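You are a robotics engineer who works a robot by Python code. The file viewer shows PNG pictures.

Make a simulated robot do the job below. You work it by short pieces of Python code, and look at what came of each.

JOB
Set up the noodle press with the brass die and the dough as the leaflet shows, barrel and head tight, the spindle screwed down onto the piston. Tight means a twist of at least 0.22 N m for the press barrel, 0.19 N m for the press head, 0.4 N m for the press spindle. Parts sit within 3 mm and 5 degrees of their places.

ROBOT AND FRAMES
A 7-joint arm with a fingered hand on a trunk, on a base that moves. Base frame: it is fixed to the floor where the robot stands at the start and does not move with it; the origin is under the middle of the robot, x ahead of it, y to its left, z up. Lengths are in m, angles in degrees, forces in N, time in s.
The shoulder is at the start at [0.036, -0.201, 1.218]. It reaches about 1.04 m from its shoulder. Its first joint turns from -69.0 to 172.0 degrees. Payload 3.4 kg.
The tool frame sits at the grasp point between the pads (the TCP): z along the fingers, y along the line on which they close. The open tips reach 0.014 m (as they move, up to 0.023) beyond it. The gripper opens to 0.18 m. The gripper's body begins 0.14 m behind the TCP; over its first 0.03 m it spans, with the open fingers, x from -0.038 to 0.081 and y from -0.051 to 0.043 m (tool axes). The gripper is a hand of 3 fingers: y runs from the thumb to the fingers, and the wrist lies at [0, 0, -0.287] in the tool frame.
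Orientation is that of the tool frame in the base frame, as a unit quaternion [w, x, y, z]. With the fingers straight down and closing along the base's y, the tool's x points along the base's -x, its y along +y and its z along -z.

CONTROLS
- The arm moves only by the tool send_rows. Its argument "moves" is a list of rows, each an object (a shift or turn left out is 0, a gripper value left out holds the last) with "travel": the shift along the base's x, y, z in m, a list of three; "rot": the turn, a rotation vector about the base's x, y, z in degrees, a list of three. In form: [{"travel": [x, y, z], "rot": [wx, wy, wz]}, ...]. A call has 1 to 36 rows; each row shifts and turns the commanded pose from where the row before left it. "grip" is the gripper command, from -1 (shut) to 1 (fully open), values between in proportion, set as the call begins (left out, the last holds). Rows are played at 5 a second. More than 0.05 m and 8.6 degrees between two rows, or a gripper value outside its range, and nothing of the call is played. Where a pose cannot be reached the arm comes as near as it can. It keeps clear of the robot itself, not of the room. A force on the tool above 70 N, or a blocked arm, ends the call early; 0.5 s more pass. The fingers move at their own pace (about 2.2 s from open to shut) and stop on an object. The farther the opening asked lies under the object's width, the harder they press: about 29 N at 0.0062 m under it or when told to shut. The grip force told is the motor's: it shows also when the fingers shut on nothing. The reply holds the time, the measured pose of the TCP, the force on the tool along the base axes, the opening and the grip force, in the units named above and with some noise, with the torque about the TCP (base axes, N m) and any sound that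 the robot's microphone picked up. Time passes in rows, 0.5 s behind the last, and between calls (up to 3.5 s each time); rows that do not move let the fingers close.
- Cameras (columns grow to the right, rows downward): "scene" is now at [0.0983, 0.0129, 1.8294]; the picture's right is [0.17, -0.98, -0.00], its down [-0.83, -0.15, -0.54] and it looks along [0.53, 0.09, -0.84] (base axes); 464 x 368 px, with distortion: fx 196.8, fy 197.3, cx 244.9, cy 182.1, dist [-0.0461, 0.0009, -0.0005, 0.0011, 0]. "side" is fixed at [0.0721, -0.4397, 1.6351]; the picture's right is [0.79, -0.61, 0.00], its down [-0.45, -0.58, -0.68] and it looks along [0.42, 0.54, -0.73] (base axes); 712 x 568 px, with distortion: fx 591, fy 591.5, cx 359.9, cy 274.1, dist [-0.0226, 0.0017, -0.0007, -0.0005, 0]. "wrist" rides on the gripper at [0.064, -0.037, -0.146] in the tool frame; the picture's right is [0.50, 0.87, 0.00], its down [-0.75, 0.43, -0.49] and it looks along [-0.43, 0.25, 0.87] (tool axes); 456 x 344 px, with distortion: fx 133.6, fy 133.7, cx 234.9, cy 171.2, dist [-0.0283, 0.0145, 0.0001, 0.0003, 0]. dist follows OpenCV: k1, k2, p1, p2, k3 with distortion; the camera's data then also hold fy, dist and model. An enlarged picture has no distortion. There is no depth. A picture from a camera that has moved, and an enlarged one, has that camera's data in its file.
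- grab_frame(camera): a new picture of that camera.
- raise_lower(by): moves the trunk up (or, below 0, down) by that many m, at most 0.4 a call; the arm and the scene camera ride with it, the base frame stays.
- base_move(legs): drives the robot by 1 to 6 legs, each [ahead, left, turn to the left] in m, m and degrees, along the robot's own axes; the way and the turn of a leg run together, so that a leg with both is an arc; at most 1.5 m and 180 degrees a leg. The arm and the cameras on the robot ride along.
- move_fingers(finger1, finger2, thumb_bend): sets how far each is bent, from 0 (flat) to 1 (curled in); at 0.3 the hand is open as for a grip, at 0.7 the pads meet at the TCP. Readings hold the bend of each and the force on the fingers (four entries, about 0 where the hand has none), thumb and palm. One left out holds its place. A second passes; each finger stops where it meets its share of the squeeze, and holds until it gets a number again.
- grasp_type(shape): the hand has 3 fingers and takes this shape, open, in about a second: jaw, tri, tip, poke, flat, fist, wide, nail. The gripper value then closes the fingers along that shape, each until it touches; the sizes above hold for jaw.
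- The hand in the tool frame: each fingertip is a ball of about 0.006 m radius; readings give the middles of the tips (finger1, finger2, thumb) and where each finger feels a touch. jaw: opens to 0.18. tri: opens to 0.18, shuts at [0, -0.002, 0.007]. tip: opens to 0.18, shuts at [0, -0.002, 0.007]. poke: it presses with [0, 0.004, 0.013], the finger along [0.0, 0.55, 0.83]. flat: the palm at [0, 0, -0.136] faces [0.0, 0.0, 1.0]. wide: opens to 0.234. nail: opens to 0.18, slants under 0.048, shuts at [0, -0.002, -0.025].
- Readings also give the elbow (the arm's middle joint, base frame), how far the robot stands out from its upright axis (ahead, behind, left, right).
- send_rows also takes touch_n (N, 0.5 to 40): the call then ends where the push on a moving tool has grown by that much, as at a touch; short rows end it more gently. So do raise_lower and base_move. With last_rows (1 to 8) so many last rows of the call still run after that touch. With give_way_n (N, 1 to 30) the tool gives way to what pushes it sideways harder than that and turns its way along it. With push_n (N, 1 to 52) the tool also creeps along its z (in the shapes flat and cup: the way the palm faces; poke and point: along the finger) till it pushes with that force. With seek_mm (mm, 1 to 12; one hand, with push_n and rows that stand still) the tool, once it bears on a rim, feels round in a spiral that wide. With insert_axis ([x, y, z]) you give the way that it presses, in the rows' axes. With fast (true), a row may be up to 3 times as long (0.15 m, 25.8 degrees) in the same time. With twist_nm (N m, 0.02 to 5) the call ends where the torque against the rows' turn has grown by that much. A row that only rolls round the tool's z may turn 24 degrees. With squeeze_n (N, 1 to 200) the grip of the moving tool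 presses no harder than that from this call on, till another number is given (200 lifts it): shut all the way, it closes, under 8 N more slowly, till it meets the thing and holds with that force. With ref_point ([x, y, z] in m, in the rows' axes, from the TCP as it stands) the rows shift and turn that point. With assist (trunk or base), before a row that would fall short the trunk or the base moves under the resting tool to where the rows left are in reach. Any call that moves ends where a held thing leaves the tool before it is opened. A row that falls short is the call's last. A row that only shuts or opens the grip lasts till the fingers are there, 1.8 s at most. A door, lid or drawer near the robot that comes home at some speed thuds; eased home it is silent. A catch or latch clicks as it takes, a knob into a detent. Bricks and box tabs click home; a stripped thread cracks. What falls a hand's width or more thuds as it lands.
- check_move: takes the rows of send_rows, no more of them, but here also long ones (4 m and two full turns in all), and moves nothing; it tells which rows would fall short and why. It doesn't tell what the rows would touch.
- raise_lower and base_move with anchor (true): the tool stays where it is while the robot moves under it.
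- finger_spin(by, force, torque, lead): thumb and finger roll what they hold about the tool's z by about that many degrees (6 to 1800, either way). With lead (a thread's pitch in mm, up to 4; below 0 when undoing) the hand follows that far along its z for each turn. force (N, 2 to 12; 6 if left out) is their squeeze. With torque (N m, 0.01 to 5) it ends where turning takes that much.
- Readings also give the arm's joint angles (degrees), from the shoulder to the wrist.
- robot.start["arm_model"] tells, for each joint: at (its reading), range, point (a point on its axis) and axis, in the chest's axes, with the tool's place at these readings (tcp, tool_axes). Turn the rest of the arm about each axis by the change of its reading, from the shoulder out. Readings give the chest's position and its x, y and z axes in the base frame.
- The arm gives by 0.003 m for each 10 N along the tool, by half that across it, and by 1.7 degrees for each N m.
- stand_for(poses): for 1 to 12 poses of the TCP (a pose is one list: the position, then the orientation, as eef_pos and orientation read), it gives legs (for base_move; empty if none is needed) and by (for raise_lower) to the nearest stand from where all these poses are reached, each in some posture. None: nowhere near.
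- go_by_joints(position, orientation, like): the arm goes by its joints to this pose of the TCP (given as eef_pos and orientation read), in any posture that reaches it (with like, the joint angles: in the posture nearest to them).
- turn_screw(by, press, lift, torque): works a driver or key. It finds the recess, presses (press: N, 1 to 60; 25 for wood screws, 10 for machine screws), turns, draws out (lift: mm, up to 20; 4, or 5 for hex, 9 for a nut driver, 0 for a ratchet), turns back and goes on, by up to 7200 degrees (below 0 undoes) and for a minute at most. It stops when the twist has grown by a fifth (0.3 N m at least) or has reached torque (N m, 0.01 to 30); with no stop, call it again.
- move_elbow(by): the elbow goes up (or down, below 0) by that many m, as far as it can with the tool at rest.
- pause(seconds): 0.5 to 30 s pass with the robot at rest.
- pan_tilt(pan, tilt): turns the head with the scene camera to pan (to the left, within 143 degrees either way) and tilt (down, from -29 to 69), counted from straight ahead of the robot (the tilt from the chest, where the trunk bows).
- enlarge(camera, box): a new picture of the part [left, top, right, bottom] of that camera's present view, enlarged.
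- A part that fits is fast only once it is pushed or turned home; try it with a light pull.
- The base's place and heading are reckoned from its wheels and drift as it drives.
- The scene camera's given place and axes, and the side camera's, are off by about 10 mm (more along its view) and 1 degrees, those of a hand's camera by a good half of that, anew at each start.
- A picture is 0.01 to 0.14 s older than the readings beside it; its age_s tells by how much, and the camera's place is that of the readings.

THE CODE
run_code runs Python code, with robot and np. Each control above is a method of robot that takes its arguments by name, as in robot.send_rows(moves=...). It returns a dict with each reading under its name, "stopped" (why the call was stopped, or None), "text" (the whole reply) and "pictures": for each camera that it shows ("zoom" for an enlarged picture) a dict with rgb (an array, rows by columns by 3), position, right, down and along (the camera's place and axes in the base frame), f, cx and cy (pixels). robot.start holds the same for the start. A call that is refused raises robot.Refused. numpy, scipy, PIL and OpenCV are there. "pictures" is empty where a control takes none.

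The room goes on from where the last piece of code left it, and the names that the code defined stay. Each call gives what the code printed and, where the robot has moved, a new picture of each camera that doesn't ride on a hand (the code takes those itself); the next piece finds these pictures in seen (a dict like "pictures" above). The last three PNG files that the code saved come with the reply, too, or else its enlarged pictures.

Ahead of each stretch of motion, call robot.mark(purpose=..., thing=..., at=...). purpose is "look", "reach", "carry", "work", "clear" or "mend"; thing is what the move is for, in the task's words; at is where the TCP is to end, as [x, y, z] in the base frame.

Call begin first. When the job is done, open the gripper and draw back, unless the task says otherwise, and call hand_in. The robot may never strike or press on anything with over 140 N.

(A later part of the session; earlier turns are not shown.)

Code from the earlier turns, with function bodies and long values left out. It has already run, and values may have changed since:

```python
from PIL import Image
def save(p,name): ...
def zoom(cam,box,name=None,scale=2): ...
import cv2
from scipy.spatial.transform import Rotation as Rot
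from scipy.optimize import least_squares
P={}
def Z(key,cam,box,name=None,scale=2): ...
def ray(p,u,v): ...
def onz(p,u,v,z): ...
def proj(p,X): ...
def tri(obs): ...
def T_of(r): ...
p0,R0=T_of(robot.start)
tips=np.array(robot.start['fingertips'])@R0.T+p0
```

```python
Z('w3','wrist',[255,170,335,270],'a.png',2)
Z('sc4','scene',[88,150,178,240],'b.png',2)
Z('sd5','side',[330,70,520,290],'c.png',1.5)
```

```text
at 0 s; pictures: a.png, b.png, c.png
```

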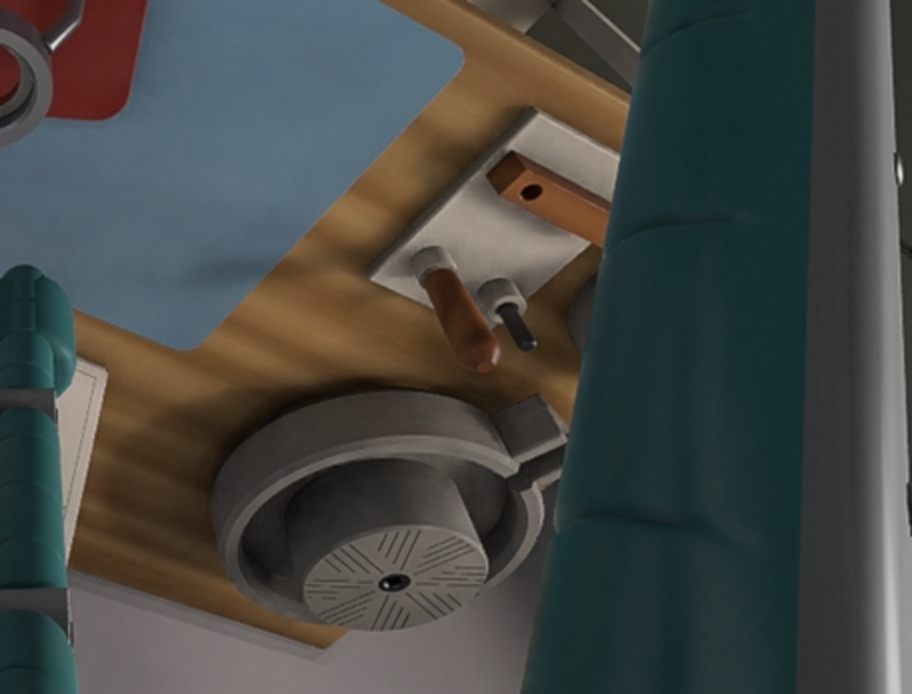

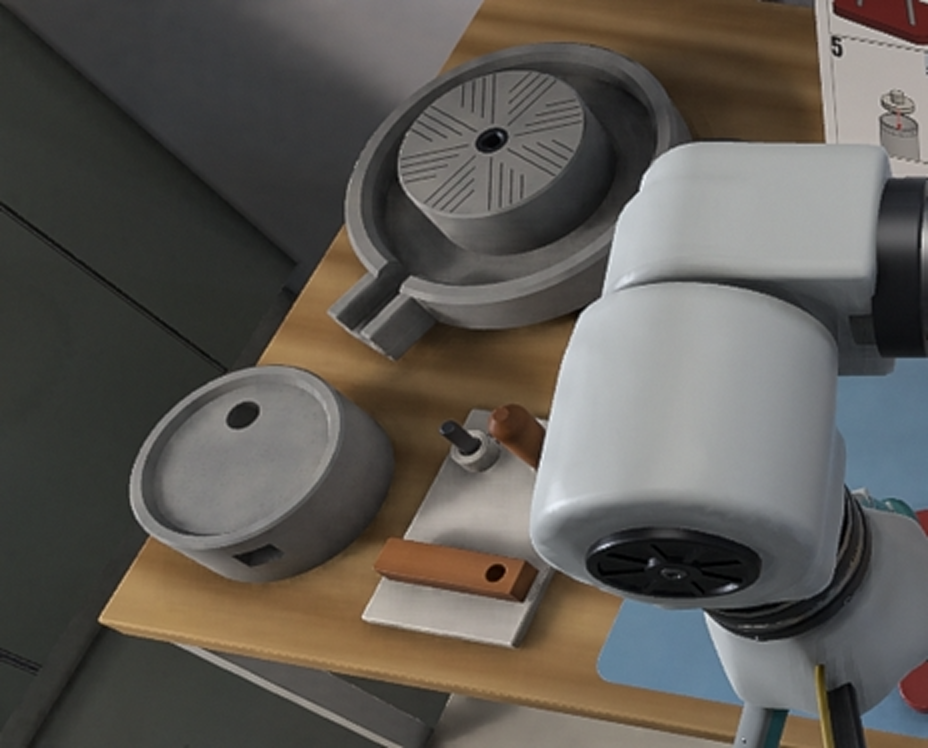

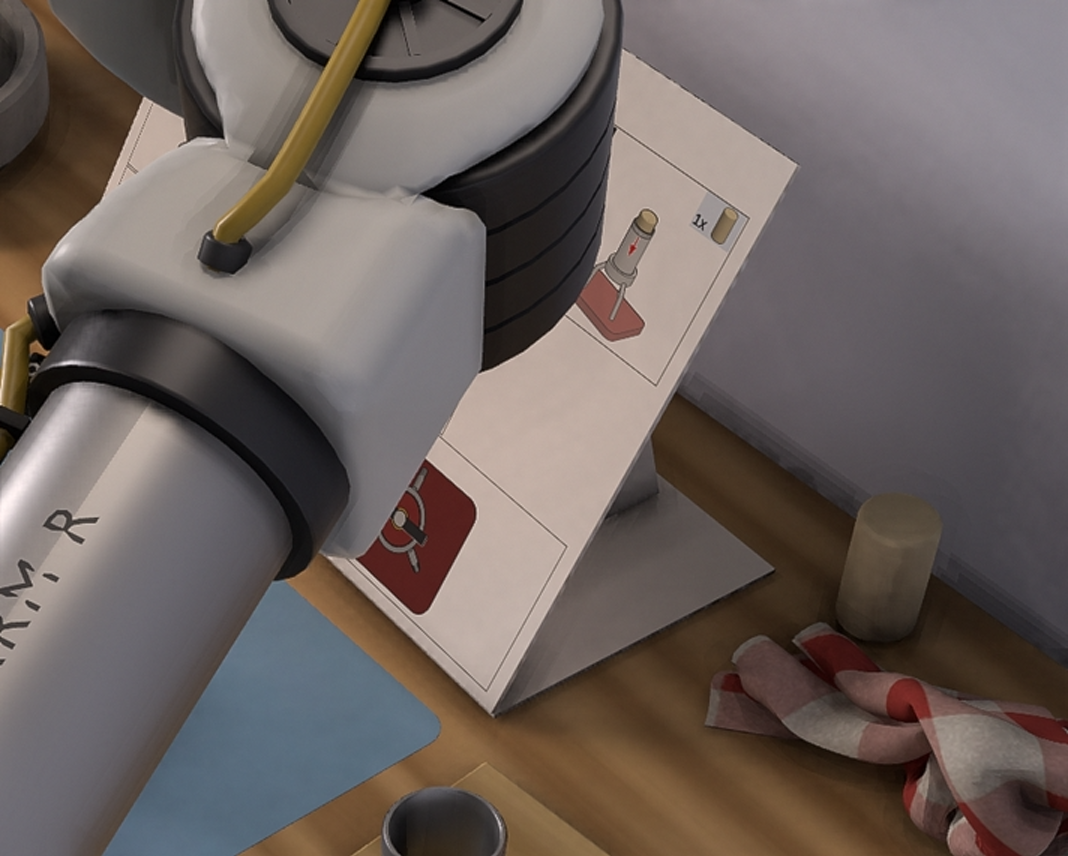

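```python
Z('w4','wrist',[130,100,310,290],'a.png',2)
Z('sc5','scene',[160,125,300,260],'b.png',2.4)
Z('sd6','side',[290,250,640,530],'c.png',1.6)
```

```text
at 0 s; pictures: a.png, b.png, c.png
```

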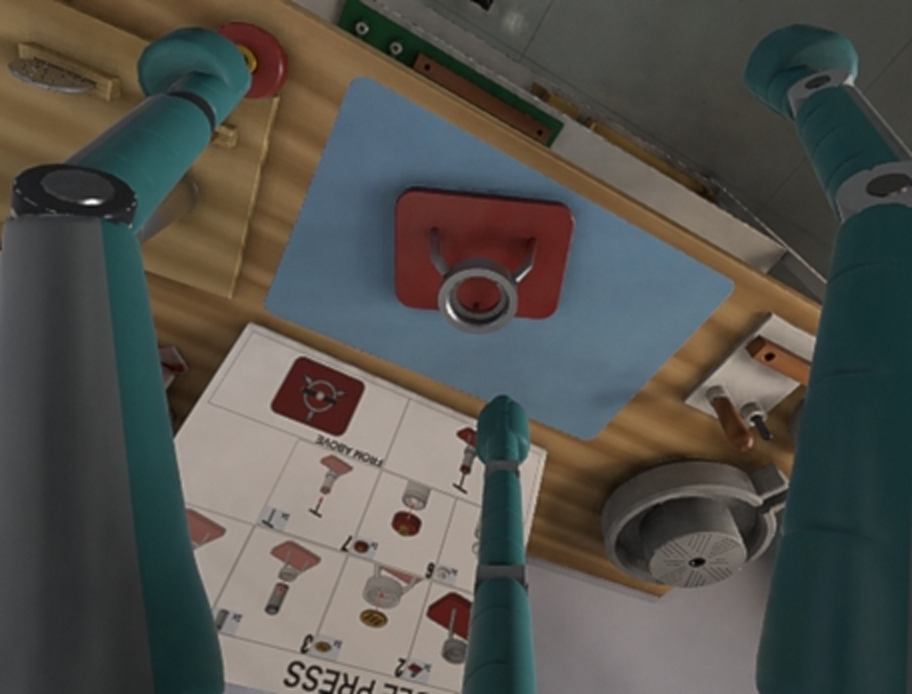

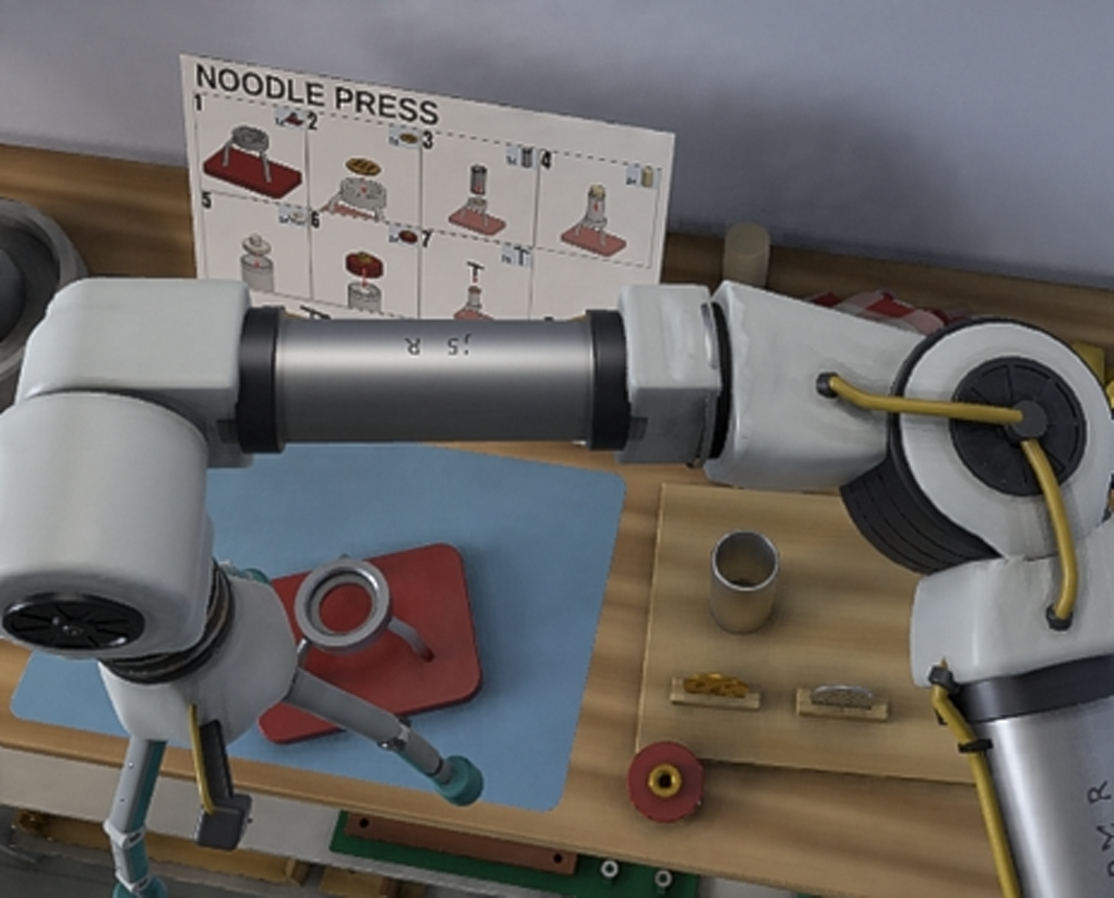

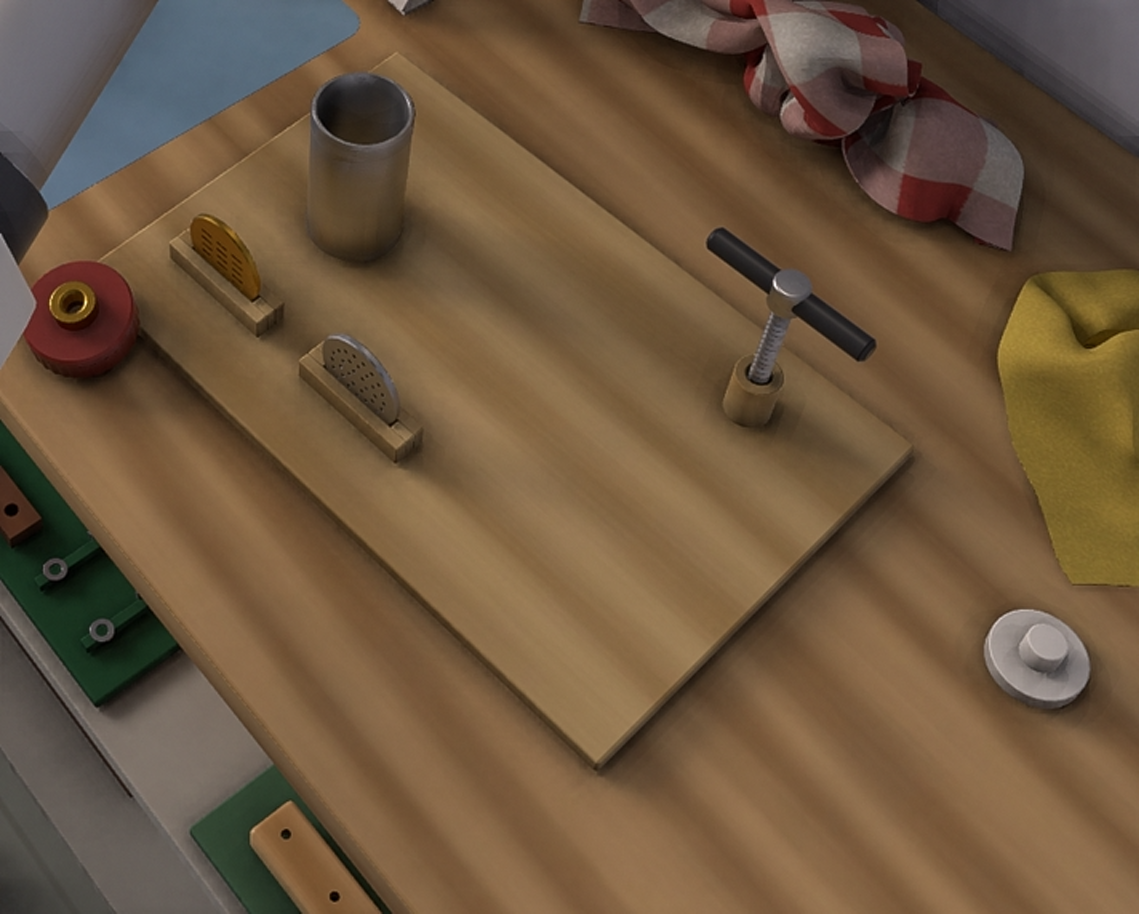

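```python
OBS={
'hole':[('sd4',554,340),('sc4',496,572),('w3',531,191)],
'peg':[('sd4',712,115),('sc4',503,414),('w3',486,367)],
'pin':[('sd4',666,131),('sc4',449,427),('w3',528,346)],
'mill':[('t1',885,269),('sc4',490,139),('w3',395,582)],
'tray1':[('sd4',500,448),('sc4',514,639),('w3',535,111)],
'tray2':[('sd4',862,297),('w3',371,277)],
'bFL':[('sd1',826,37),('sc5',662,484),('w2',760,601)],
'bNR':[('sd6',597,764),('w2',151,40)],
'lTR':[('sd5',798,165),('sc5',675,133)],
'lBR':[('sd5',494,713),('w4',250,323)],
'spindle':[('sd2',412,177),('w2',138,464)],
'piston':[('sd2',783,701),('sc3',637,611)],
'barrel':[('sd1',762,143),('sc2',398,133)],
'head':[('sd1',212,508),('sc2',229,596)],
'nut1':[('sd6',55,569),('sc5',610,869),('w4',396,47)],
'nut2':[('sd6',101,630),('sc5',663,879),('w4',362,27)],
'hole2':[('sd6',11,510),('sc5',558,858),('w4',426,66)],
'ring':[('sc1',366,272),('w1',436,493)],
'hR':[('die_s',697,713),('die_c',599,430)],
'hL':[('die_s',232,292),('die_c',259,401)],
'cloth':[('sd2',818,613),('sc3',598,546),('w2',80,364)],
'dough':[('sd3',660,285),('sc5',747,240)],
'legL':[('ring_s',394,517),('w1',610,297)],
'legR':[('sc1',586,411),('w1',297,266)],
}
ang={0:np.radians(30),1:np.radians(150),2:np.radians(-90)}
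CAP=[('sd4',173,432,0),('sd4',808,186,1),('sd4',772,609,2),('t3',313,614,0),('t3',730,458,2),('w4',802,68,0),('w4',195,68,2),('w4',503,430,1)]
cams=['side','scene','wrist']
CAL={c:np.zeros(6) for c in cams}
def corr(p,cal=None):
    c=(cal or CAL)[p['cam']]
    M=np.stack([p['right'],p['down'],p['along']],1)
    U,_,Vt=np.linalg.svd(M);M=U@Vt
    M2=M@Rot.from_rotvec(c[3:]).as_matrix()
    q=dict(p);q['position']=np.array(p['position'])+M@c[:3];q['right'],q['down'],q['along']=M2.T
    return q
names=list(OBS)
X0=np.array([tri([(P[k],u,v) for k,u,v in OBS[n]])[0] for n in names])
def res(x):
    cal={c:x[6*i:6*i+6] for i,c in enumerate(cams)}
    cap=x[18:20];X=x[20:].reshape(-1,3);out=[]
    Q={k:corr(P[k],cal) for k in P}
    for n,Xi in zip(names,X):
        for k,u,v in OBS[n]: out+=list((proj(Q[k],Xi)[0]-[u,v])/2.0)
    for k,u,v,i in CAP:
        Xi=p0+R0@np.array([cap[0]*np.cos(ang[i]),cap[0]*np.sin(ang[i]),cap[1]])
        out+=list((proj(Q[k],Xi)[0]-[u,v])/5.0)
    for c in cams:
        s=0.55 if c=='wrist' else 1
        out+=list(cal[c][:3]/(np.array([.007,.007,.012])*s))+list(cal[c][3:]/(np.radians(.7)*s))
    out+=[(cap[0]-.098)/.01,(cap[1]-0.0)/.006]
    return np.array(out)
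s=least_squares(res,np.r_[np.zeros(18),.098,0,X0.ravel()])
for i,c in enumerate(cams): CAL[c]=s.x[6*i:6*i+6];print(c,CAL[c][:3],np.degrees(CAL[c][3:]))
print('cap',s.x[18:20],'rms',np.sqrt(np.mean(s.fun**2)))
LM=dict(zip(names,s.x[20:].reshape(-1,3)))
for n in names: print(n,LM[n],np.round([np.linalg.norm(proj(corr(P[k]),LM[n])[0]-[u,v]) for k,u,v in OBS[n]],1))
print(s.fun[-36:-20]*5)
```

```text
side [-0.0024  0.0054 -0.0006] [-0.82   -0.0451 -0.5683]
scene [0.0032 0.0046 0.0015] [-0.7649 -0.2023  0.0899]
wrist [ 0.0014  0.0039 -0.001 ] [-0.1811  0.0998  0.1531]
cap [0.1    0.0006] rms 0.3767028575613008
hole [0.3701 0.6683 0.8257] [0.3 0.3 0.7]
peg [0.4544 0.6714 0.8931] [0.9 0.7 1.4]
pin [0.4547 0.7312 0.8535] [0.4 0.5 0.2]
mill [0.672  0.797  0.8798] [0.4 0.8 0.5]
tray1 [0.3329 0.6492 0.8024] [0.9 2.9 2.1]
tray2 [0.4926 0.6557 0.7994] [0.5 0.7]
bFL [0.6147 0.1017 0.8063] [0.6 1.1 1.1]
bNR [ 0.4062 -0.2757  0.8072] [1.3 1.6]
lTR [0.7909 0.1227 1.0642] [0.1 0.2]
lBR [0.6438 0.1282 0.8018] [0. 0.]
spindle [ 0.5934 -0.1906  0.9149] [1.7 2.9]
piston [ 0.6032 -0.3617  0.82  ] [0.4 0.8]
barrel [0.511  0.0182 0.9042] [0.2 0.3]
head [0.3528 0.0541 0.8307] [0.1 0.2]
nut1 [0.3525 0.111  0.4574] [0.3 0.4 0.5]
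nut2 [0.3523 0.0564 0.4572] [0.2 0.2 0.3]
hole2 [0.3524 0.1637 0.4625] [0.3 0.6 0.7]
ring [0.4265 0.3189 0.8947] [0.4 0.4]
hR [ 0.4235 -0.0092  0.8235] [0.2 0.5]
hL [0.4185 0.0601 0.8213] [0.6 1.3]
cloth [ 0.6496 -0.3479  0.8024] [1. 1. 1.]
dough [0.8502 0.0625 0.8681] [0.3 0.9]
legL [0.3817 0.3537 0.8146] [1.  1.4]
legR [0.421  0.2614 0.8167] [0.3 0.3]
[-1.3162 -3.0995 -2.558  -1.2201  0.6053  4.3412  0.4491 -3.3096  0.6674  3.0697 -1.8976  0.1833  0.4722  1.0452  0.1233  1.2847]
at 0 s; pictures: none, as the robot has not moved
```

```python
def circ(c,r,n=(0,0,1),N=120):
    n=np.array(n,float);n/=np.linalg.norm(n)
    a=np.cross(n,[0,1,0]) if abs(n[1])<.9 else np.cross(n,[1,0,0]);a/=np.linalg.norm(a);b=np.cross(n,a)
    t=np.linspace(0,2*np.pi,N)
    return np.array(c)+r*(np.outer(np.cos(t),a)+np.outer(np.sin(t),b))
def overlay(key,curves,name,pts=[]):
    q=corr(P[key]);im=q['rgb'].copy()
    cols=[(0,255,0),(255,0,255),(0,255,255),(255,255,0),(255,80,80),(80,80,255)]
    for i,cv in enumerate(curves):
        uv=proj(q,cv)
        for a in uv[::2]: cv2.circle(im,(int(round(a[0])),int(round(a[1]))),1,cols[i%6],-1)
    for X in pts:
        a=proj(q,X)[0];cv2.drawMarker(im,(int(round(a[0])),int(round(a[1]))),(255,0,0),cv2.MARKER_CROSS,14,1)
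    Image.fromarray(im).save(name)
def onplane(key,u,v,X,n):
    o,d=ray(corr(P[key]),u,v);return o+d*((np.array(X)-o)@n)/(d@n)
def fitc(key,uv,z):
    X=np.array([onplane(key,u,v,[0,0,z],np.array([0,0,1.])) for u,v in uv])[:,:2]
    A=np.c_[2*X,np.ones(len(X))];s=np.linalg.lstsq(A,(X**2).sum(1),rcond=None)[0]
    r=np.sqrt(s[2]+s[0]**2+s[1]**2)
    return s[:2].round(4),round(2*r,4),round(float(np.std(np.linalg.norm(X-s[:2],axis=1))),5)
zr=LM['ring'][2]
print('ring outer',fitc('w1',[(311,495),(436,389),(563,495),(440,598)],zr),fitc('sc1',[(246,275),(370,160),(486,268),(360,386)],zr))
print('ring chamfer',fitc('w1',[(335,493),(436,412),(539,497),(438,577)],zr),fitc('sc1',[(269,275),(370,181),(462,268),(362,364)],zr))
print('barrel outer',fitc('sd1',[(664,150),(762,73),(860,143),(762,222)],LM['barrel'][2]))
print('barrel inner',fitc('sd1',[(675,145),(762,79),(849,143),(762,210)],LM['barrel'][2]))
print('head',fitc('sc2',[(150,597),(229,515),(310,597),(229,678)],0.822))
print('piston',fitc('sd2',[(697,710),(760,653),(846,725),(785,785)],0.807),fitc('sd2',[(752,698),(780,673),(814,705),(786,730)],0.82))
print('dough',fitc('sd3',[(588,280),(660,240),(732,290),(660,335)],0.868))
# holder
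H=lambda u,v,z=0.8225: onplane('die_s',u,v,[0,0,z],np.array([0,0,1.]))
a,b,c,d,e=H(232,292),H(697,713),H(747,678),H(789,646),H(836,609)
print(a,b,c,d,e,np.linalg.norm(c-b),np.linalg.norm(d-c),np.linalg.norm(e-d))
t=(a-b)/np.linalg.norm(a-b);nd=np.cross(t,[0,0,1]);print(t,nd,np.degrees(np.arctan2(nd[1],nd[0])))
print('holder bottom',onplane('die_s',697,792,b,nd))
face=c+nd*0.0007
for uv in [(352,200),(405,165),(500,215),(600,325),(680,500),(665,585),(350,260),(375,335)]: print(onplane('die_s',*uv,face,nd))
```

```text
ring outer (array([0.4278, 0.32  ]), np.float64(0.0716), 8e-05) (array([0.4269, 0.3188]), np.float64(0.0724), 0.00015)
ring chamfer (array([0.4277, 0.3199]), np.float64(0.0572), 0.00029) (array([0.4267, 0.319 ]), np.float64(0.0584), 0.00023)
barrel outer (array([0.5103, 0.0174]), np.float64(0.0527), 6e-05)
barrel inner (array([0.5109, 0.0181]), np.float64(0.0466), 2e-05)
head (array([0.3554, 0.0541]), np.float64(0.0589), 8e-05)
piston (array([ 0.604 , -0.3616]), np.float64(0.045), 0.00041) (array([ 0.603 , -0.3617]), np.float64(0.019), 9e-05)
dough (array([0.8497, 0.062 ]), np.float64(0.0428), 0.00024)
[0.4181 0.0594 0.8225] [ 0.4239 -0.0087  0.8225] [ 0.4303 -0.0084  0.8225] [ 0.4359 -0.0079  0.8225] [ 0.4422 -0.0072  0.8225] 0.006387251262631215 0.0055992181119991205 0.006398481174963271
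[-0.0857  0.9963  0.    ] [ 0.9963  0.0857 -0.    ] 4.91678748858622
holder bottom [ 0.424  -0.009   0.8094]
[0.426  0.0497 0.8413]
[0.4267 0.0419 0.8545]
[0.4279 0.0282 0.8598]
[0.4291 0.014  0.8564]
[0.4301 0.0024 0.8401]
[0.4299 0.0041 0.8242]
[0.426  0.0501 0.8312]
[0.4263 0.0465 0.8225]
at 0 s; pictures: none, as the robot has not moved
```

```python
UP=np.array([0,0,1.])
oz=lambda k,u,v,z: onplane(k,u,v,[0,0,z],UP)
print('table back edge',oz('sd3',283,72,.8),oz('sd3',722,385,.8),oz('sd3',1066,620,.8),oz('sc3',0,123,.8),oz('sc3',918,241,.8))
print('table front',oz('sd6',0,405,.8),oz('sd6',385,880,.8),oz('sc4',103,620,.8))
Z('shelf','scene',[20,10,460,200],'a.png',2.4)
Z('ring_c','scene',[188,207,208,225],'b.png',2)
am=robot.start['arm_model']
AX=np.array(am['axis']);AX/=np.linalg.norm(AX,axis=1)[:,None];PT=np.array(am['point']);Q0=np.array(am['at']);RNG=np.array(am['range'])
TA=np.array(am['tool_axes']).T;U,_,Vt=np.linalg.svd(TA);TA=U@Vt
def chest(r): 
    M=np.array(r['chest axes']).T;U,_,Vt=np.linalg.svd(M);return np.array(r['chest position']),U@Vt
def fk(q,ch,pts=False):
    R=np.eye(3);t=np.zeros(3);J=[]
    for i in range(7):
        J.append((ch[0]+ch[1]@(R@PT[i]+t),ch[1]@R@AX[i]))
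        Ri=Rot.from_rotvec(AX[i]*np.radians(q[i]-Q0[i])).as_matrix()
        t=t+R@(PT[i]-Ri@PT[i]);R=R@Ri
    p=ch[0]+ch[1]@(R@np.array(am['tcp'])+t);Rt=ch[1]@R@TA
    return (p,Rt,J) if pts else (p,Rt)
CH=chest(robot.start)
p,Rt,J=fk(Q0,CH,True);print(p,Rt);[print(j) for j in J]
```

```text
table back edge [0.8992 0.2608 0.8   ] [0.9   0.063 0.8  ] [ 0.9039 -0.0688  0.8   ] [0.8992 0.0314 0.8   ] [ 0.9051 -0.5573  0.8   ]
table front [0.2981 0.0424 0.8   ] [ 0.3008 -0.2556  0.8   ] [0.2996 0.9312 0.8   ]
[0.2571 0.2537 1.1101] [[-1.      0.0002  0.0009]
 [ 0.0002  1.     -0.    ]
 [-0.0009 -0.     -1.    ]]
(array([ 0.0354, -0.1251,  1.2182]), array([ 0., -1., -0.]))
(array([ 0.0354, -0.2   ,  1.2182]), array([ 0.3005,  0.0001, -0.9538]))
(array([ 0.1421, -0.1716,  1.2518]), array([0.9244, 0.2464, 0.2913]))
(array([ 0.3816, -0.0749,  1.3347]), array([-0.2413, -0.2138,  0.9466]))
(array([0.3827, 0.0402, 1.361 ]), array([-0.2556,  0.955 ,  0.1506]))
(array([0.2568, 0.2537, 1.3973]), array([-0.966 , -0.2584, -0.0009]))
(array([0.2569, 0.2537, 1.3423]), array([ 0.0009, -0.    , -1.    ]))
at 0 s; pictures: a.png, b.png
```

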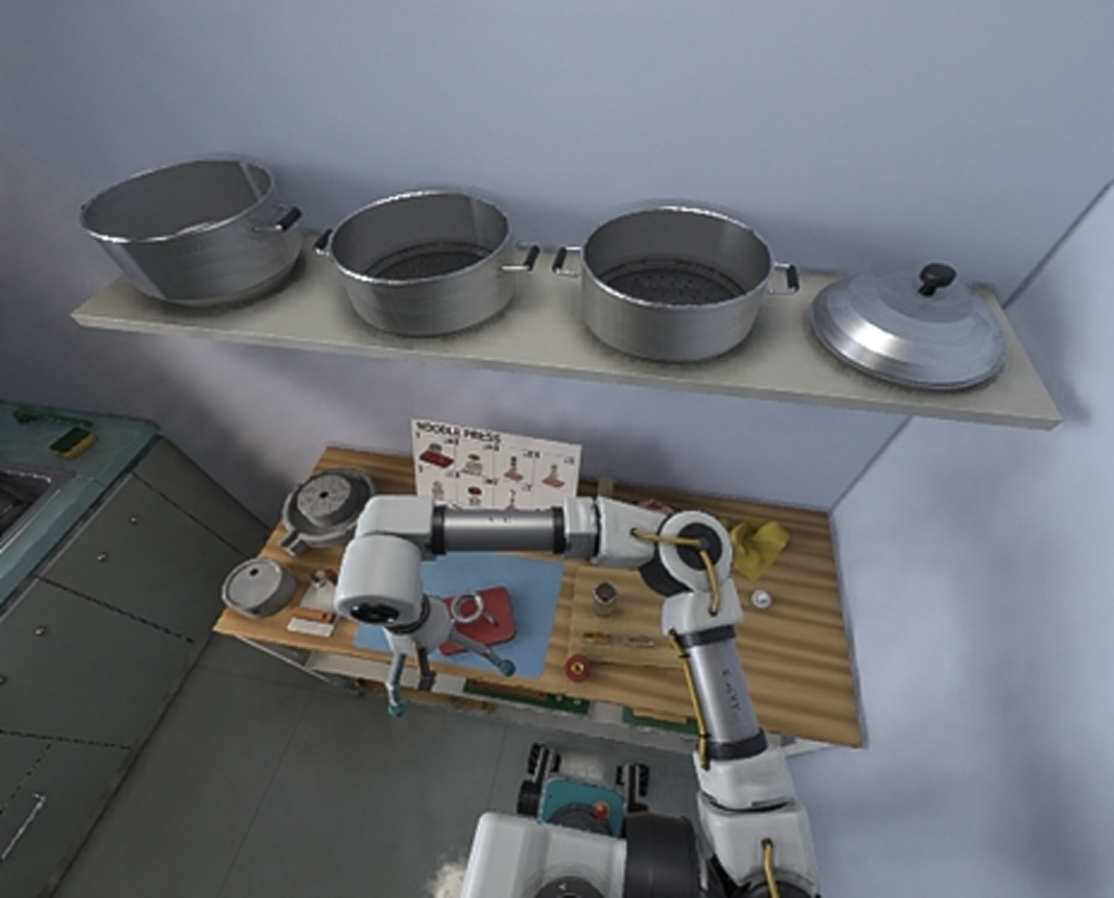

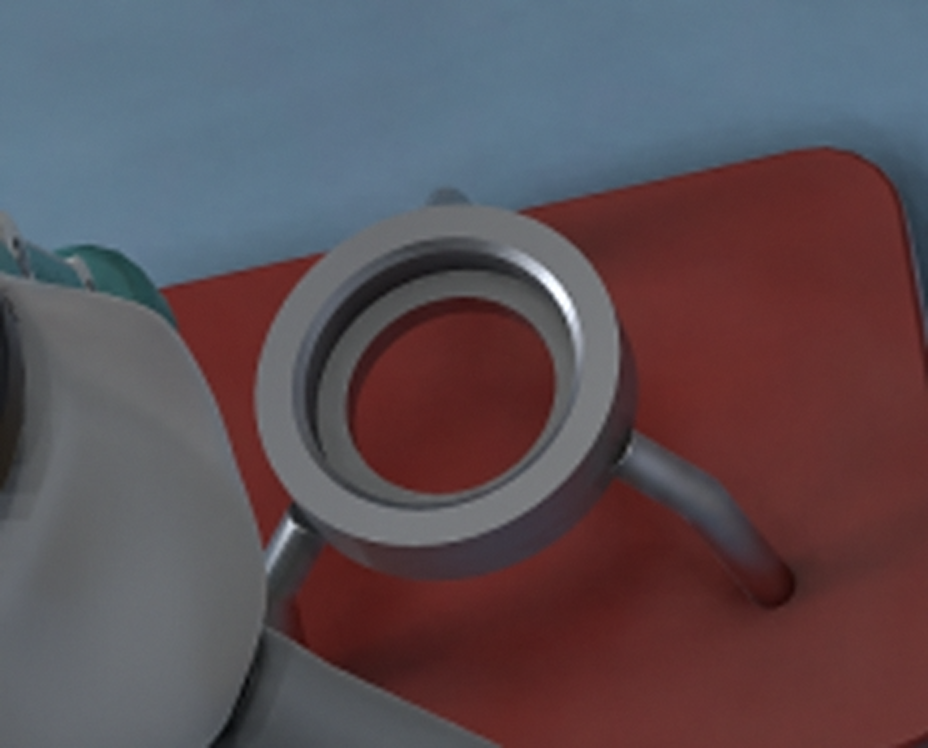

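```python
EX=np.array([1.,0,0])
for uv in [(550,256),(805,273),(992,287),(310,232)]: print('shelf back',onplane('shelf',*uv,[0.905,0,0],EX))
zs=onplane('shelf',805,273,[0.905,0,0],EX)[2]
print('front',oz('shelf',72,316,zs),oz('shelf',1060,421,zs))
for z in [0.886,0.883,0.880,0.877]:
    print(z,'hole',fitc('ring_c',[(347,400),(460,297),(555,385),(440,494)],z),fitc('w1',[(368,470),(510,470),(440,533),(395,520)],z),'bore',fitc('ring_c',[(317,400),(460,269),(370,305),(550,305)],z),fitc('w1',[(440,549),(380,530),(500,530),(352,495)],z))
print(fitc('ring_c',[(256,385),(445,206),(620,370),(430,546)],0.8947))
print('plate',[oz('w1',u,v,0.815) for u,v in [(190,150),(735,195),(680,540),(185,500)]])
print('legs',oz('w1',297,266,.815),oz('w1',610,297,.815),oz('w1',432,507,.815))
print('spindle ends',oz('sd2',297,110,.906),oz('sd2',521,273,.906),'socket top',fitc('sd2',[(327,305),(362,281),(399,312),(365,337)],.835))
```

```text
shelf back [0.905  0.2015 1.416 ]
shelf back [ 0.905  -0.2333  1.4246]
shelf back [ 0.905  -0.5208  1.4279]
shelf back [0.905  0.6592 1.4211]
front [0.5918 0.8888 1.4246] [ 0.6047 -0.5146  1.4246]
0.886 hole (array([0.4261, 0.318 ]), np.float64(0.0416), 0.00012) (array([0.4262, 0.3193]), np.float64(0.041), 9e-05) bore (array([0.4268, 0.3189]), np.float64(0.0518), 0.00014) (array([0.4265, 0.3191]), np.float64(0.0521), 1e-05)
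0.883 hole (array([0.4271, 0.319 ]), np.float64(0.0417), 0.00012) (array([0.4281, 0.3201]), np.float64(0.0413), 9e-05) bore (array([0.4279, 0.3199]), np.float64(0.0519), 0.00014) (array([0.4284, 0.3199]), np.float64(0.0525), 1e-05)
0.88 hole (array([0.4282, 0.32  ]), np.float64(0.0418), 0.00012) (array([0.4299, 0.3209]), np.float64(0.0417), 9e-05) bore (array([0.429 , 0.3209]), np.float64(0.0521), 0.00014) (array([0.4302, 0.3207]), np.float64(0.0529), 1e-05)
0.877 hole (array([0.4292, 0.321 ]), np.float64(0.042), 0.00012) (array([0.4318, 0.3217]), np.float64(0.042), 9e-05) bore (array([0.43  , 0.3219]), np.float64(0.0523), 0.00015) (array([0.4321, 0.3215]), np.float64(0.0533), 1e-05)
(array([0.427, 0.319]), np.float64(0.072), 3e-05)
plate [array([0.4026, 0.2164, 0.815 ]), array([0.3323, 0.3689, 0.815 ]), array([0.4522, 0.425 , 0.815 ]), array([0.5228, 0.2669, 0.815 ])]
legs [0.422  0.2617 0.815 ] [0.3821 0.3537 0.815 ] [0.483  0.3425 0.815 ]
spindle ends [ 0.5911 -0.1463  0.906 ] [ 0.5997 -0.2325  0.906 ] socket top (array([ 0.5976, -0.1892]), np.float64(0.0234), 0.00036)
at 0 s; pictures: none, as the robot has not moved
```

```python
from scipy.spatial.transform import Slerp
from scipy.interpolate import CubicSpline, PchipInterpolator
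S={'r':robot.start}
def pose(): return T_of(S['r'])
def quat(R):
    q=Rot.from_matrix(R).as_quat();return [float(q[3]),float(q[0]),float(q[1]),float(q[2])]
def Rz(a): return Rot.from_rotvec([0,0,np.radians(a)]).as_matrix()
def Rax(ax,a): return Rot.from_rotvec(np.array(ax,float)/np.linalg.norm(ax)*np.radians(a)).as_matrix()
def rv(Ra,Rb): return np.degrees(Rot.from_matrix(Rb@Ra.T).as_rotvec())
def path(wps,start=None,vmax=0.04,wmax=7.5,ease=True,nmin=2):
    """smooth path through waypoints [(p,R)], as poses"""
    W=[start or pose()]+list(wps)
    L=[0]
    for (pa,Ra),(pb,Rb) in zip(W,W[1:]):
        L.append(L[-1]+max(np.linalg.norm(np.array(pb)-pa)/vmax,np.linalg.norm(rv(Ra,Rb))/wmax,1e-3))
    L=np.array(L);ps=np.array([w[0] for w in W])
    sp=PchipInterpolator(L,ps) if len(W)>2 else (lambda s: ps[0]+np.outer(s/L[-1],ps[1]-ps[0]))
    sl=Slerp(L,Rot.from_matrix([w[1] for w in W]))
    n=max(nmin,int(np.ceil(L[-1]))+(2 if ease else 0))
    while True:
        w=np.ones(n)
        if ease and n>=3:
            k=np.arange(n);w=np.minimum(1,np.minimum((k+1)/2.6,(n-k)/2.6))
        s=np.r_[0,np.cumsum(w)/w.sum()]*L[-1];s[-1]=L[-1]
        pp=sp(s);RR=sl(s).as_matrix()
        if np.linalg.norm(np.diff(pp,axis=0),axis=1).max()<=min(0.049,vmax*1.2) and max(np.linalg.norm(rv(a,b)) for a,b in zip(RR,RR[1:]))<=min(8.5,wmax*1.2): break
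        n+=1
    return list(zip(pp,RR))
def rows_of(pl): return [{'travel':[float(x) for x in b[0]-a[0]],'rot':[float(x) for x in rv(a[1],b[1])]} for a,b in zip(pl,pl[1:])]
def show(r):
    if 'eef_pos' in r: S['r']=r
    p,R=T_of(S['r'])
    print('t',r.get('time_s'),'stop:',r.get('stopped'),'| p',p,'z',R[:,2].round(3),'yaw',round(float(np.degrees(np.arctan2(R[1,1],R[0,1])))-90,1),'| F',r.get('ft_force'),'T',r.get('wrist_torque'),'| gap',r.get('finger_gap'),r.get('gripper_force'),'ff',r.get('finger forces'),'| q',r.get('joint angles'))
    return r
def send(rows,**k): return show(robot.send_rows(moves=rows,**k))
def ik(p,R,q0,ch=None,w=None):
    ch=ch or chest(S['r']);q=np.array(q0,float)
    for it in range(100):
        pc,Rc,J=fk(q,ch,True)
        e=np.r_[p-pc,np.radians(rv(Rc,R))*0.3]
        if np.linalg.norm(e)<1e-5: break
        Jm=np.array([np.r_[np.cross(a,pc-o),a*0.3] for o,a in J]).T
        dq=Jm.T@np.linalg.solve(Jm@Jm.T+1e-5*np.eye(6),e)
        dq=dq*min(1,0.2/np.abs(dq).max());q=q+np.degrees(dq)
    return q,np.linalg.norm(e)
def track(pl,q0=None,every=3):
    q=np.array(q0 if q0 is not None else S['r']['joint angles'])
    for i,(p,R) in enumerate(pl):
        q,e=ik(p,R,q)
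        if i%every==0 or i==len(pl)-1:
            J=fk(q,chest(S['r']),True)[2]
            print(i,q.round(0),'elbow',J[3][0].round(2),'wrist',J[5][0].round(2),'LIM' if ((q<RNG[:,0])|(q>RNG[:,1])).any() else '','ERR' if e>1e-3 else '')
    return q
mT=np.array([np.cos(np.radians(30)),-.5,0]);gT=np.array([.5,np.cos(np.radians(30)),0]);zT=UP
BT=np.stack([mT,gT,zT],1)
def Rmg(m,z): 
    return np.stack([m,np.cross(z,m),z],1)@BT.T
al=np.radians(47)
zw=np.sin(al)*nd-np.cos(al)*UP;mw=-np.cos(al)*nd-np.sin(al)*UP
Rpick=Rmg(mw,zw)
Gt=0.0182*mT+0.015*zT
dieC=np.array([0.4302,0.0262,0.835])
ppick=dieC-Rpick@Gt
pre=ppick-0.045*zw+0.02*UP
pl=path([(pre,Rpick)])
print(len(pl),ppick,pre);q=track(pl)
print(robot.check_move(moves=rows_of(pl+[(ppick,Rpick)])[:-1]+rows_of([(pre,Rpick),(ppick,Rpick)]))['text'])
tt=np.cross(UP,nd)
Rplace=Rz(-58)@Rax(tt,90)@Rpick
ringC=np.array([0.427,0.319,0.895])
pplace=ringC+0.008*UP-Rplace@Gt
pl2=path([(ppick+0.05*UP,Rpick),(np.array([.43,.17,1.0]),Slerp([0,1],Rot.from_matrix([Rpick,Rplace]))(.55).as_matrix()),(pplace+.03*UP,Rplace)],start=(ppick,Rpick))
print(len(pl2),Rplace[:,2]);track(pl2,q)
print(robot.check_move(moves=rows_of([pose(),(pre,Rpick),(ppick,Rpick)]+pl2[2::2]+[pl2[-1],(pplace,Rplace)]))['text'])
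```

```text
12 [0.4316 0.0263 0.8585] [0.3988 0.0235 0.9092]
0 [ 110.  -14.  -77.   88.  -73.   99. -165.] elbow [ 0.38 -0.08  1.33] wrist [0.26 0.25 1.4 ]  
3 [ 110.   -5.  -82.  104.  -83.   93. -154.] elbow [ 0.4  -0.13  1.33] wrist [0.24 0.19 1.34]  
6 [ 110.    3.  -91.  123. -100.   90. -136.] elbow [ 0.4  -0.19  1.33] wrist [0.21 0.1  1.26]  
9 [ 107.    6. -105.  136. -124.   94. -115.] elbow [ 0.41 -0.21  1.31] wrist [0.19 0.03 1.15]  
11 [ 105.    5. -113.  139. -135.   98. -107.] elbow [ 0.42 -0.21  1.28] wrist [0.19 0.01 1.11]  
every row is in reach
fingertips at the last pose, as now bent (base frame): [[0.396, 0.107, 0.819], [0.501, 0.033, 0.924], [0.41, -0.059, 0.819]]
19 [-0.4096  0.5453 -0.7314]
0 [ 101.    6. -120.  132. -142.   93. -109.] elbow [ 0.42 -0.21  1.26] wrist [0.22 0.01 1.05]  
3 [ 108.   12. -110.  134. -129.   89. -114.] elbow [ 0.41 -0.25  1.31] wrist [0.24 0.01 1.13]  
6 [ 109.   17.  -99.  121. -105.   80. -123.] elbow [ 0.4  -0.28  1.32] wrist [0.3  0.05 1.23]  
9 [ 105.   14.  -93.  103.  -89.   79. -128.] elbow [ 0.41 -0.26  1.3 ] wrist [0.38 0.1  1.28]  
12 [  98.   10.  -89.   89.  -78.   77. -129.] elbow [ 0.42 -0.23  1.25] wrist [0.45 0.12 1.27]  
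15 [  87.    6.  -87.   75.  -69.   73. -130.] elbow [ 0.42 -0.21  1.18] wrist [0.52 0.13 1.21]  
18 [  79.    2.  -86.   64.  -64.   71. -133.] elbow [ 0.41 -0.18  1.12] wrist [0.56 0.14 1.14]  
every row is in reach
fingertips at the last pose, as now bent (base frame): [[0.483, 0.382, 0.929], [0.48, 0.248, 0.832], [0.35, 0.283, 0.93]]
at 0 s; pictures: scene, side
```

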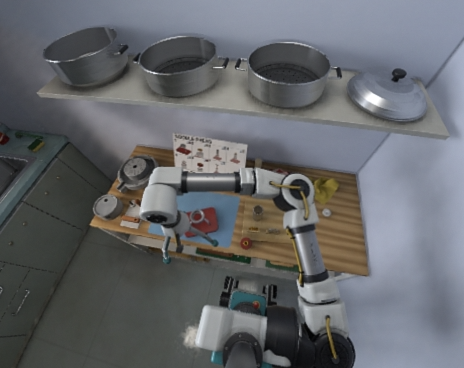

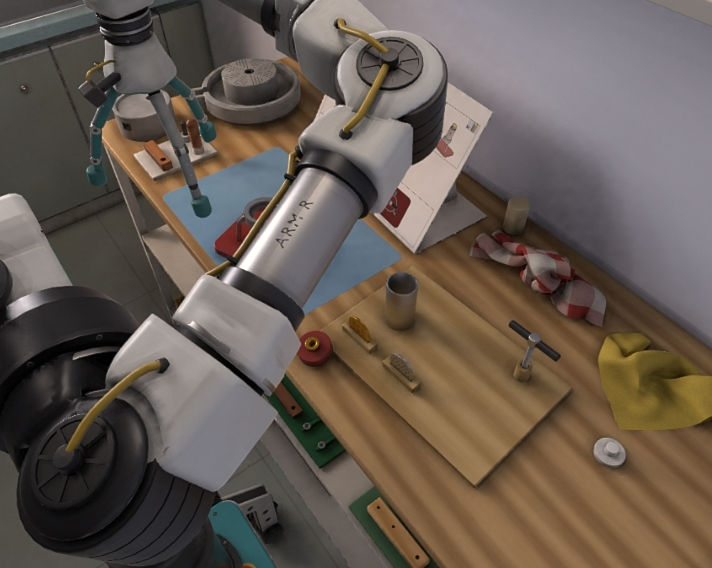

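```python
al=np.radians(52)
zw=np.sin(al)*nd-np.cos(al)*UP;mw=-np.cos(al)*nd-np.sin(al)*UP
Rpick=Rmg(mw,zw)
ppick=dieC-Rpick@Gt
pre=ppick-0.03*zw+0.025*UP
pl=path([(pre,Rpick)],vmax=0.035,wmax=6.5)
c=robot.check_move(moves=rows_of(pl+[(ppick,Rpick)]))['text'];print(c)
def mark(purpose,thing,at): robot.mark(purpose=purpose,thing=thing,at=[float(x) for x in at])
if 'every row is in reach' in c:
    mark('reach','brass die',ppick)
    r=send(rows_of(pl),grip=-0.155)
    print(r['text'])
    p=robot.grab_frame(camera='wrist')['pictures']['wrist'];Image.fromarray(p['rgb']).resize((912,688),Image.BICUBIC).save('a.png')
```

```text
every row is in reach
fingertips at the last pose, as now bent (base frame): [[0.398, 0.108, 0.817], [0.493, 0.033, 0.93], [0.412, -0.058, 0.817]]
t 3.7 stop: None | p [0.4043 0.0244 0.9023] z [ 0.787  0.068 -0.613] yaw -14.6 | F [0.1, 0.3, 0.3] T [-0.03, -0.01, 0.01] | gap 0.0748 0.0 ff [0.0, 0.1, 0.1, 0.1, 0.1, 0.0] | q [108.2, -3.7, -120.0, 137.9, -136.7, 99.5, -96.4]
time_s: 3.7
eef_pos: [0.4043, 0.0244, 0.9023]
orientation: [0.42, 0.195, 0.877, 0.132]
ft_force: [0.1, 0.3, 0.3]
wrist_torque: [-0.03, -0.01, 0.01]
finger_gap: 0.0748
gripper_force: 0.0
shape: jaw
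bend: [0.53, 0.53, 0.53]
finger forces: [0.0, 0.1, 0.1, 0.1, 0.1, 0.0]
fingertips: [[0.0379, 0.0221, 0.0083], [-0.0385, 0.0218, 0.0089], [-0.0004, -0.0449, 0.007]]
joint angles: [108.2, -3.7, -120.0, 137.9, -136.7, 99.5, -96.4]
elbow: [0.4081, -0.1484, 1.304]
joints allow a turn about the tool's z of: [300.0, -90.0]
trunk travel left (down, up): [-0.325, 0.217]
robot x, y, heading: [-0.0, 0.0002, 0.0]
stands out: [0.495, 0.255, 0.237, 0.268]
chest position: [0.0195, -0.0012, 1.2195]
chest axes: [[0.9985, 0.0001, -0.0544], [0.0, 1.0, 0.0015], [0.0544, -0.0015, 0.9985]]
head pan, tilt: [10.0, 57.1]
at 4 s; pictures: scene, side, a.png
```

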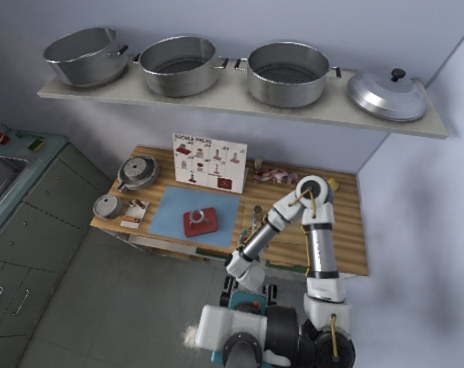

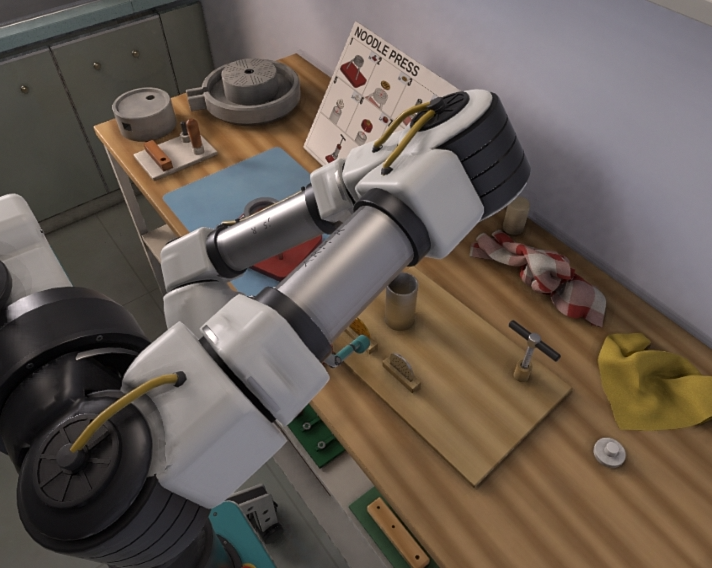

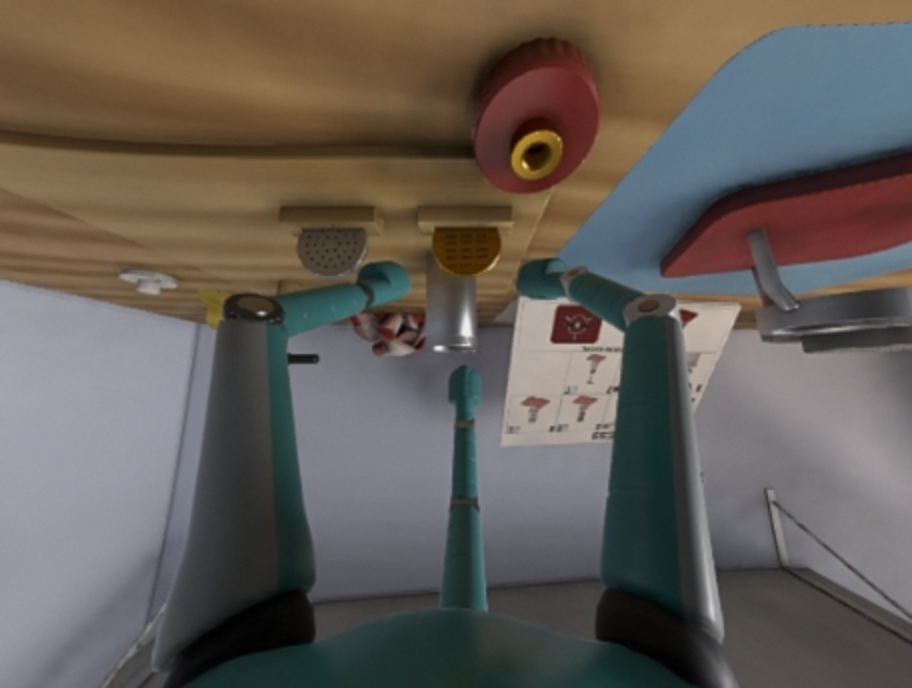

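```python
Z('wb1','wrist',[170,90,296,185],'a.png',2.4)
Z('leaf','scene',[168,155,250,197],'b.png',2.4)
Z('sb1','side',[315,305,395,375],'c.png',1.5)
pb,Rb=pose();tipsb=np.array(S['r']['fingertips'])
```

```text
at 4 s; pictures: a.png, b.png, c.png
```

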